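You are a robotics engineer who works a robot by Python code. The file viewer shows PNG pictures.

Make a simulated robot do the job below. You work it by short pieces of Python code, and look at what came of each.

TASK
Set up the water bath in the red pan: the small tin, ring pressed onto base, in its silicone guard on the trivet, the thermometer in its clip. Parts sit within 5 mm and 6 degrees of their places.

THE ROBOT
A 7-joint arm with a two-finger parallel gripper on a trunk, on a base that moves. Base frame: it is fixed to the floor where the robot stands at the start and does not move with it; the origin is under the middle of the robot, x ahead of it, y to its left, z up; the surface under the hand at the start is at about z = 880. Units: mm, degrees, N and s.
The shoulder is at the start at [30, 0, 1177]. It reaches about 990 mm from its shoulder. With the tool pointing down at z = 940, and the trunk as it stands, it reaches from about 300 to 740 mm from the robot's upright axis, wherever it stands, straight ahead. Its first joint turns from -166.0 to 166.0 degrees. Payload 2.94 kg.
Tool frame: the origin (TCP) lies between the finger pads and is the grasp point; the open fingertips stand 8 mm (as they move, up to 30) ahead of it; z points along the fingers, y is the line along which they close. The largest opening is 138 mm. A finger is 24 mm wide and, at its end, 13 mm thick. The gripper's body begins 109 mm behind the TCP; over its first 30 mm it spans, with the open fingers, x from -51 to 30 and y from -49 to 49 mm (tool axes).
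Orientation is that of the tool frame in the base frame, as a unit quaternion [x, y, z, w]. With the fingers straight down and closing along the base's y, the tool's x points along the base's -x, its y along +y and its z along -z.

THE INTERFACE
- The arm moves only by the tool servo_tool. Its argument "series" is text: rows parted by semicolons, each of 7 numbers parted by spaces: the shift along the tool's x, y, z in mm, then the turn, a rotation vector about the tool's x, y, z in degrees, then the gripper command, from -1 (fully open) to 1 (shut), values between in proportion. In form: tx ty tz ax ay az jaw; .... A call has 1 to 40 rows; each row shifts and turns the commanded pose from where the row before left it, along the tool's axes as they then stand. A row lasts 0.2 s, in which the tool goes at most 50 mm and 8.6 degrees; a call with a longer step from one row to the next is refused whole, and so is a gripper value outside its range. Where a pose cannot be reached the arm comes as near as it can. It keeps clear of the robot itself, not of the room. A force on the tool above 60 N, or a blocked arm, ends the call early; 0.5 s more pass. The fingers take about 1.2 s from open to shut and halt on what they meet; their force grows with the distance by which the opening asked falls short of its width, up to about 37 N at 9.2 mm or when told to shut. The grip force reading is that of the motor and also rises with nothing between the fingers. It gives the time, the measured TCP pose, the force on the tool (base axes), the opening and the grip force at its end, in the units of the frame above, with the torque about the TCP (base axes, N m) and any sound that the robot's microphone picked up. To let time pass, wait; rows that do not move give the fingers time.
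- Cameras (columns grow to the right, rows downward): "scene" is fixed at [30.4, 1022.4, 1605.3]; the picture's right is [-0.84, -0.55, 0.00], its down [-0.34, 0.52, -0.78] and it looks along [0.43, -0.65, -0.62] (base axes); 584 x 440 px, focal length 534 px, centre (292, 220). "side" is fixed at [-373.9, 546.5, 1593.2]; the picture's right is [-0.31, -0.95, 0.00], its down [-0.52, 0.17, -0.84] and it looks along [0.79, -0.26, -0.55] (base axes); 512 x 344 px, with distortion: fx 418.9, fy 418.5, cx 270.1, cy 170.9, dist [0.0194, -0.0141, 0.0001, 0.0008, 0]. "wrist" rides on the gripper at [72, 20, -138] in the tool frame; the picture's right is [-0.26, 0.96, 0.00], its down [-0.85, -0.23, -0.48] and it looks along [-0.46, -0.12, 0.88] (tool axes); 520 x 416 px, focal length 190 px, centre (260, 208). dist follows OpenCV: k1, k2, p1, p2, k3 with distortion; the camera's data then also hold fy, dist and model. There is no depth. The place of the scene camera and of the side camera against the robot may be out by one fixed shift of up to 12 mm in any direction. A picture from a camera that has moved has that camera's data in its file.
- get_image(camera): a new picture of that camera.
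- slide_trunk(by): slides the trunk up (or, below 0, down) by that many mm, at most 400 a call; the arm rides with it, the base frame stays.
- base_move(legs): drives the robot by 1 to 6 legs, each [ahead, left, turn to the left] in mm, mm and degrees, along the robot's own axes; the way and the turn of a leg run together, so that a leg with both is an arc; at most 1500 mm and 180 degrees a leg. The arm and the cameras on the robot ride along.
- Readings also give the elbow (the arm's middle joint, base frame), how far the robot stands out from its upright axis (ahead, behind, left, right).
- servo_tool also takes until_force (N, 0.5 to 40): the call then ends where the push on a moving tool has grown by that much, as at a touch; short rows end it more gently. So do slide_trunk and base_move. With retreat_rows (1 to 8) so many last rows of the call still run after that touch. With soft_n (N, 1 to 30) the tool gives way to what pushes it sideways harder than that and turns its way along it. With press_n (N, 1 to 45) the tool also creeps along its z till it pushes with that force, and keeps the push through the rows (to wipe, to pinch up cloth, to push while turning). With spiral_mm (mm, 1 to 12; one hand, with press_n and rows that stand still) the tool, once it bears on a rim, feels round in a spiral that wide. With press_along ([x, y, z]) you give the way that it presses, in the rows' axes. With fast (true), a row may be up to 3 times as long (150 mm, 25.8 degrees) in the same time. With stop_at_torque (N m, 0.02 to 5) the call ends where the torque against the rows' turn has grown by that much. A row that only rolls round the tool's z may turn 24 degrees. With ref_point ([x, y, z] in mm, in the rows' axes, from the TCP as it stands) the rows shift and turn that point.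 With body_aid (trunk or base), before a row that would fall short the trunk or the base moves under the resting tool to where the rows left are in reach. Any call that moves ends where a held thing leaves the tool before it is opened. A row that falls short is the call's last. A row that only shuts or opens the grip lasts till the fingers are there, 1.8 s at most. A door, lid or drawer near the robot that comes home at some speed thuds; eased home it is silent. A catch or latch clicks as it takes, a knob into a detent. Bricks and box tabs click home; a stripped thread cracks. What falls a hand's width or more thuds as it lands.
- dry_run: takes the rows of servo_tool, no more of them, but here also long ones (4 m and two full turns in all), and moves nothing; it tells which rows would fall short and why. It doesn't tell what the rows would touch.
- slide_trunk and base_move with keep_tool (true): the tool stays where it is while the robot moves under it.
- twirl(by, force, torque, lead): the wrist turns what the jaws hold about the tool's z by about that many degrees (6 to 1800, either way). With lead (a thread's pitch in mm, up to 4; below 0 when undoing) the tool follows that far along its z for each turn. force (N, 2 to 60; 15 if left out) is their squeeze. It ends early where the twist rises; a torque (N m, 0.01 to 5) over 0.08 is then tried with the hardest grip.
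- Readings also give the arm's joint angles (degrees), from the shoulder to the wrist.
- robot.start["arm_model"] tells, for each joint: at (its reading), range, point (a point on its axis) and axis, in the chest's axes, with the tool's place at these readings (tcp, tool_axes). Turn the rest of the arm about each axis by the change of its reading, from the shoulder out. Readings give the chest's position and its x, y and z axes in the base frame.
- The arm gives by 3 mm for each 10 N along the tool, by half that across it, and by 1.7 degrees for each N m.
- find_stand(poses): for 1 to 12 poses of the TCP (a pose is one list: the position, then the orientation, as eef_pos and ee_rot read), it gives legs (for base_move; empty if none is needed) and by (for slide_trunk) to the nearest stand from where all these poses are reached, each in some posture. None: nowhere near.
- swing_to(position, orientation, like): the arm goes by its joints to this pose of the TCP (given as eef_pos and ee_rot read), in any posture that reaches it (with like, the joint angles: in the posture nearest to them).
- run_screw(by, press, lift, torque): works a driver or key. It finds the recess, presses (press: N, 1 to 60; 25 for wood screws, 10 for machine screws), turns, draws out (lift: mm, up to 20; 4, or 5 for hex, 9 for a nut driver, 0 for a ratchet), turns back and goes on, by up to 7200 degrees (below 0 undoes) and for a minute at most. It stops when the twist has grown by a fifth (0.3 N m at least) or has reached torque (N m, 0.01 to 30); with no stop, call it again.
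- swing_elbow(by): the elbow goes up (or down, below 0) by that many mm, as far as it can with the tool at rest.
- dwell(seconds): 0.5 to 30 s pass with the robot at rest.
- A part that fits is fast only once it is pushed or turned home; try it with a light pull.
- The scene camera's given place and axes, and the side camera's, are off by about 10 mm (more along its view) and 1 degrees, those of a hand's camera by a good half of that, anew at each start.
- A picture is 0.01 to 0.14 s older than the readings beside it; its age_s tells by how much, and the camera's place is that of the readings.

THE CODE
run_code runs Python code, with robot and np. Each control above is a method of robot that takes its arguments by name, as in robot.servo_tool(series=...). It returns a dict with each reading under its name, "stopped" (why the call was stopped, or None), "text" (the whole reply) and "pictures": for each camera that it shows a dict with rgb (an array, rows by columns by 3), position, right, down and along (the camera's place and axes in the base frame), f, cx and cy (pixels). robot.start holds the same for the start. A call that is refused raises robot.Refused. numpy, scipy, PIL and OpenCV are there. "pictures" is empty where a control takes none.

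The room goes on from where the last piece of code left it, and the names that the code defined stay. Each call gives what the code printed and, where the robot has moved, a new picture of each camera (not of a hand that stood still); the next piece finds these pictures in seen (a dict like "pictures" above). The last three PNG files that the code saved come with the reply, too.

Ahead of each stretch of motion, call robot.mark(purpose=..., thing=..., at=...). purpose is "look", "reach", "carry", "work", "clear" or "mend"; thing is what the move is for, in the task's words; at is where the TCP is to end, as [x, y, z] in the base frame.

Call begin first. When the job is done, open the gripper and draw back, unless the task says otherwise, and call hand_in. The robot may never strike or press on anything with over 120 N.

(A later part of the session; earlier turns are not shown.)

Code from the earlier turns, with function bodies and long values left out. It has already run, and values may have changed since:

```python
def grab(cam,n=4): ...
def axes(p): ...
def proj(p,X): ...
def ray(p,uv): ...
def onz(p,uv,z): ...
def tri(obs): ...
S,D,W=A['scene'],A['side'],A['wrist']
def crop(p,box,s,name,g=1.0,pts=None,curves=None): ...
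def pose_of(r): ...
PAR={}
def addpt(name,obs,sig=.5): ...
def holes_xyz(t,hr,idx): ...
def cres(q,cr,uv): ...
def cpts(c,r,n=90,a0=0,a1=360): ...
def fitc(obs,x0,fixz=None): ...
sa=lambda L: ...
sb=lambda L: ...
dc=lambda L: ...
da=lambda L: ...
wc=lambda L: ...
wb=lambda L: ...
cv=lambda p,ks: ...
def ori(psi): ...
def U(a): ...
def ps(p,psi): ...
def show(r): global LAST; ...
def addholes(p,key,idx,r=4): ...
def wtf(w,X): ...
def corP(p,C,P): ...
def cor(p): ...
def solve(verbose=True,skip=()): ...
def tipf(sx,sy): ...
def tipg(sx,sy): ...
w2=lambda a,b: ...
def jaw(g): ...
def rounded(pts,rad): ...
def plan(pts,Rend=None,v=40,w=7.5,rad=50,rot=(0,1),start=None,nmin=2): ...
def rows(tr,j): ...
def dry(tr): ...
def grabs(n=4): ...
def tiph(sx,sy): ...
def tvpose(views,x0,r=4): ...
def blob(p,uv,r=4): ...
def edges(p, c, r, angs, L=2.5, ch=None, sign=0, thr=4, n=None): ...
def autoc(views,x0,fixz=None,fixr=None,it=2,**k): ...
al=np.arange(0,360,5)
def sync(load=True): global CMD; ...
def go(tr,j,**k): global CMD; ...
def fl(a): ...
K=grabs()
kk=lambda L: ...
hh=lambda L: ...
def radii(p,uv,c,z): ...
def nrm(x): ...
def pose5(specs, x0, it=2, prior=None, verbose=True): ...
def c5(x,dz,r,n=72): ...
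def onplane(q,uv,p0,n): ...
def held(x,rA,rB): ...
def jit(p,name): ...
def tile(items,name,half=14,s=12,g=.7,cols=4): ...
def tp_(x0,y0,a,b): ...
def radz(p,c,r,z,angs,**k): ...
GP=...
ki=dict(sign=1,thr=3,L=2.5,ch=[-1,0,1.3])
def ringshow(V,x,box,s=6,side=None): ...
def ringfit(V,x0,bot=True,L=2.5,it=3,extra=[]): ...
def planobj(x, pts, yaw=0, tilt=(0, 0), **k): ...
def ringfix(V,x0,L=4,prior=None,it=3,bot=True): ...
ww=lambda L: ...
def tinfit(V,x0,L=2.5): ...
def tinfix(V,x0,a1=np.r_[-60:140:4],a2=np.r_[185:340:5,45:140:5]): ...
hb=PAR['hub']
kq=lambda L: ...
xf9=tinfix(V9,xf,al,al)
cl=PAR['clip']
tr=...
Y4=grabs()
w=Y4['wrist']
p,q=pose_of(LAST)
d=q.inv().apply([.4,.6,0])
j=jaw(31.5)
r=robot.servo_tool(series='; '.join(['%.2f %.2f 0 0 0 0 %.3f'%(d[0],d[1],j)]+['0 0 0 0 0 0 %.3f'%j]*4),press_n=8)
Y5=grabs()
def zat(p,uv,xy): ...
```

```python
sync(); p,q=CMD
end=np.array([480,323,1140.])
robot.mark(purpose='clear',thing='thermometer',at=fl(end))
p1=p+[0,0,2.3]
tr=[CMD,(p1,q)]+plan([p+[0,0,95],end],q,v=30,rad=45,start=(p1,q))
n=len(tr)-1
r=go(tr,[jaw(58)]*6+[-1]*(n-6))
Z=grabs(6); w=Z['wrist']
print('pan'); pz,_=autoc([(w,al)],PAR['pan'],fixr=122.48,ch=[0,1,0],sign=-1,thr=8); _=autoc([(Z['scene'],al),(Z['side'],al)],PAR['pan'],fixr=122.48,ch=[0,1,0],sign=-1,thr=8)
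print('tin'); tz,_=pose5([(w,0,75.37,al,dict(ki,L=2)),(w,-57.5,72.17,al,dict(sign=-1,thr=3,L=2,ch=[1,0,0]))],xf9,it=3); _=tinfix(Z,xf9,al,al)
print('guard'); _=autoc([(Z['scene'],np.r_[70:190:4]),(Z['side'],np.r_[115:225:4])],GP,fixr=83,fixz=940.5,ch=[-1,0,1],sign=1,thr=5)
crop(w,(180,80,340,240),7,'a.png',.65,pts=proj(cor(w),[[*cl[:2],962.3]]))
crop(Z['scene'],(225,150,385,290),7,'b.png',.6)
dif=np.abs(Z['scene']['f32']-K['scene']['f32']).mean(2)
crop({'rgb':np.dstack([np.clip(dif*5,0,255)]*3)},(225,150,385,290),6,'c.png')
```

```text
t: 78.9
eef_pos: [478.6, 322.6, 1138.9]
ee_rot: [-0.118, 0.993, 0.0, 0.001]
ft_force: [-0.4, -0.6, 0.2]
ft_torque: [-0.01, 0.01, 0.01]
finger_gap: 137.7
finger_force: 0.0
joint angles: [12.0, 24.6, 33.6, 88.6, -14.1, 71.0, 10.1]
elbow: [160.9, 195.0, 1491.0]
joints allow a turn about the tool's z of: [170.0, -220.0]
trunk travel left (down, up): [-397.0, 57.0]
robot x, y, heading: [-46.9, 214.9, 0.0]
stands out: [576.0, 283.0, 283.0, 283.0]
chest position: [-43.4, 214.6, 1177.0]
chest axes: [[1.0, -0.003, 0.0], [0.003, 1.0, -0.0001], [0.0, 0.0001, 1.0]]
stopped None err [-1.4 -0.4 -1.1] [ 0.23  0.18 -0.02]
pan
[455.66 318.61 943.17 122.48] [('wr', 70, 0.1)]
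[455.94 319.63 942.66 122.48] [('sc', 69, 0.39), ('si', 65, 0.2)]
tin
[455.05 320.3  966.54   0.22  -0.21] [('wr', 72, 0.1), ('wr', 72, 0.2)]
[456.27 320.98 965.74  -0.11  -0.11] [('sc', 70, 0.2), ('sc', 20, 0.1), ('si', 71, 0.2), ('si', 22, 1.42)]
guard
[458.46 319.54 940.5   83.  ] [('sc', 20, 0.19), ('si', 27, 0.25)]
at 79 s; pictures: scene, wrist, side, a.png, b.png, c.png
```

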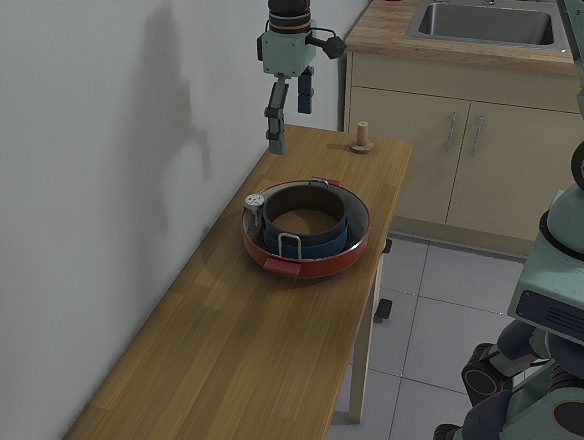

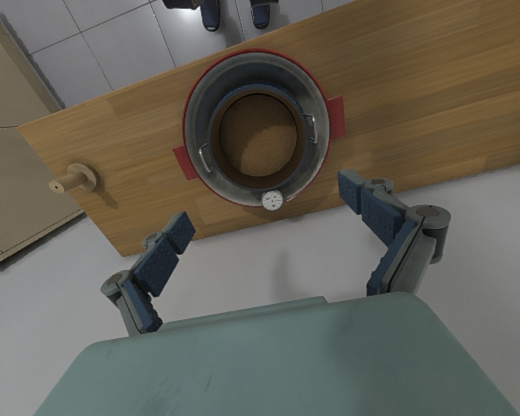

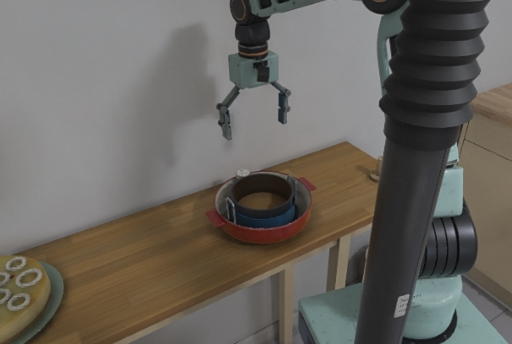

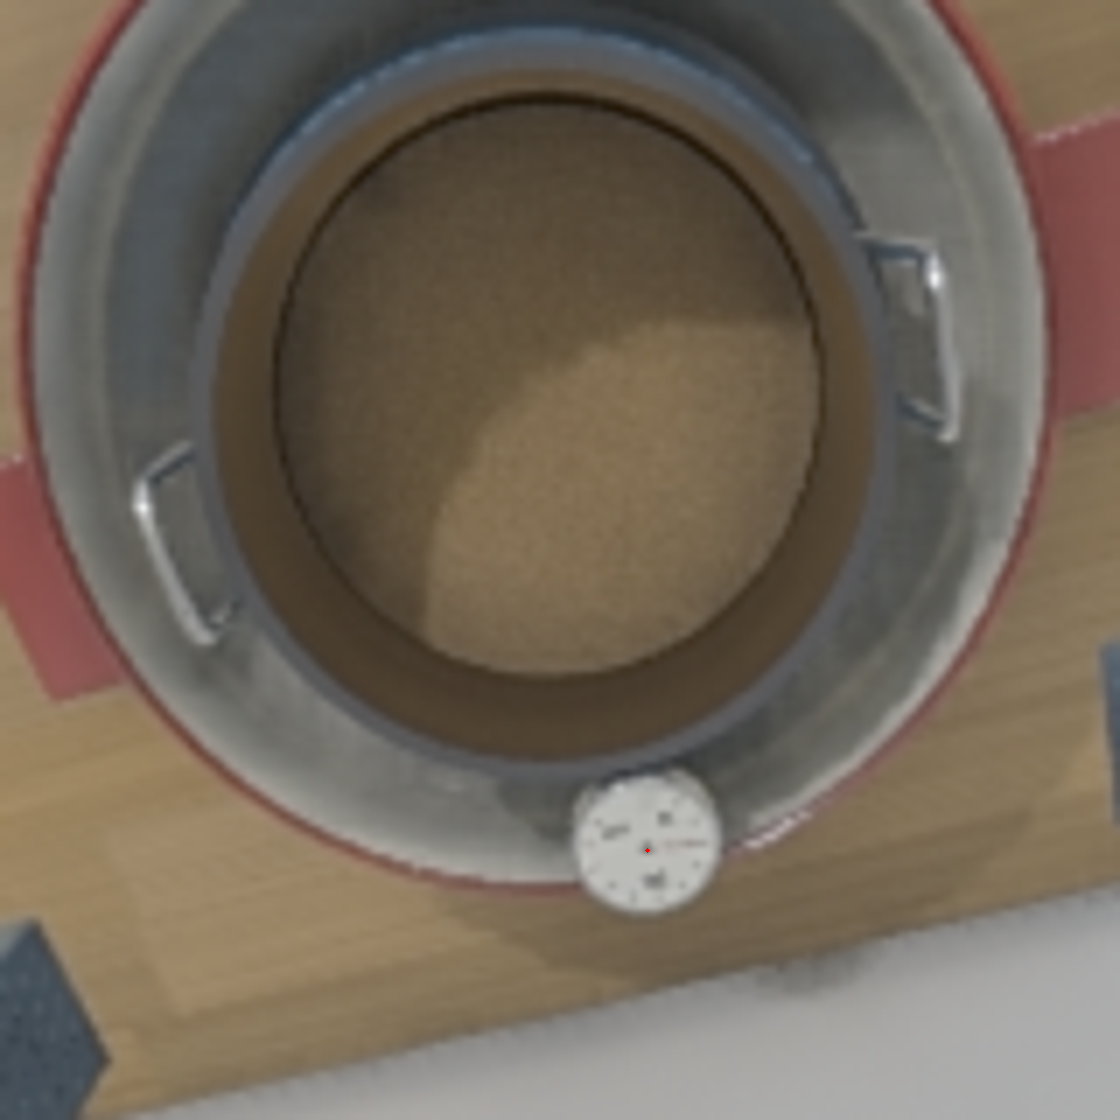

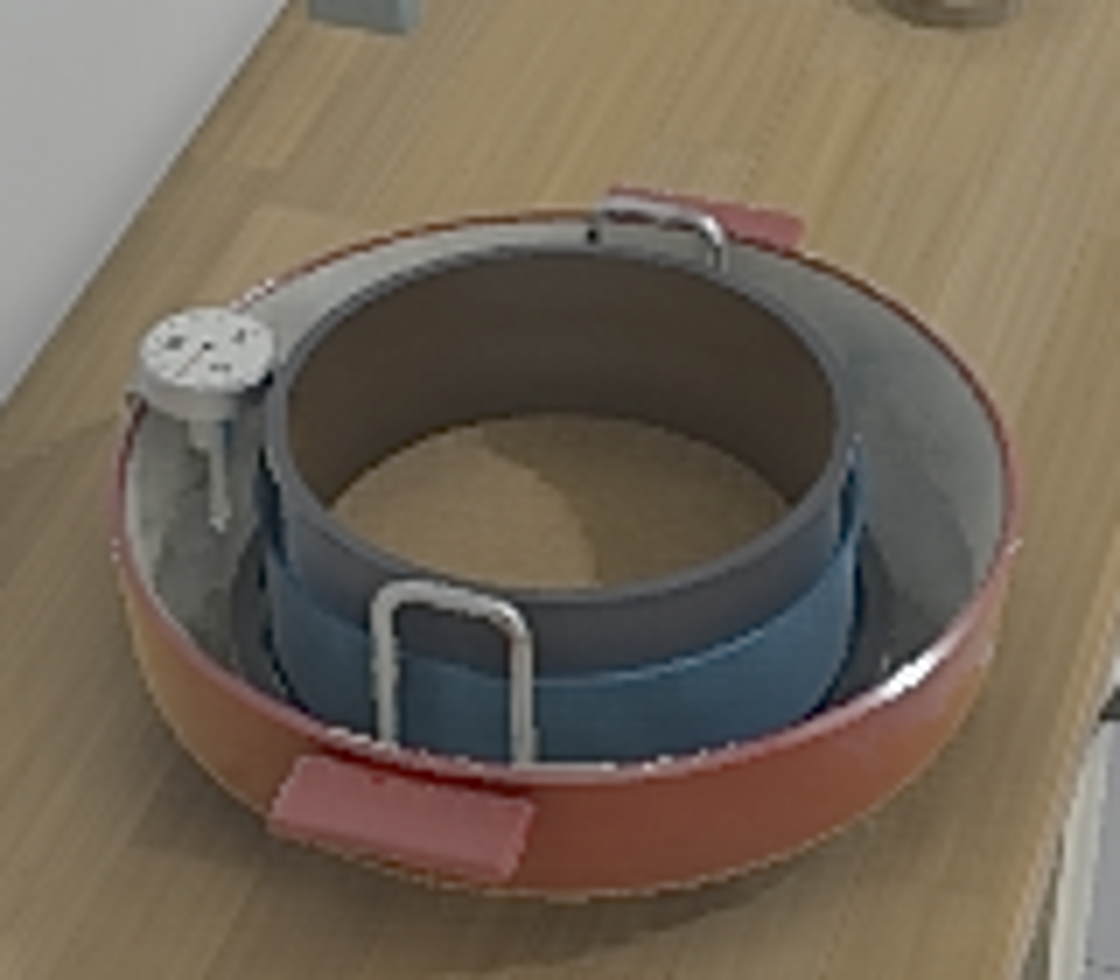

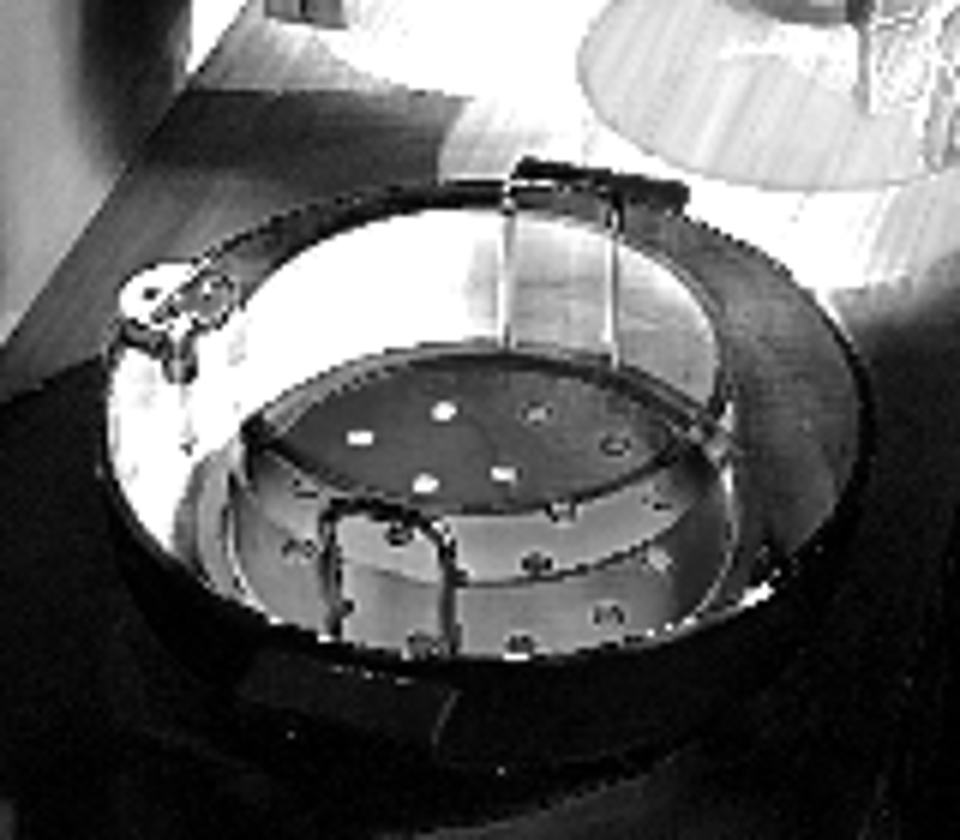

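Request:
hand_in()

```text
Handed in.
```

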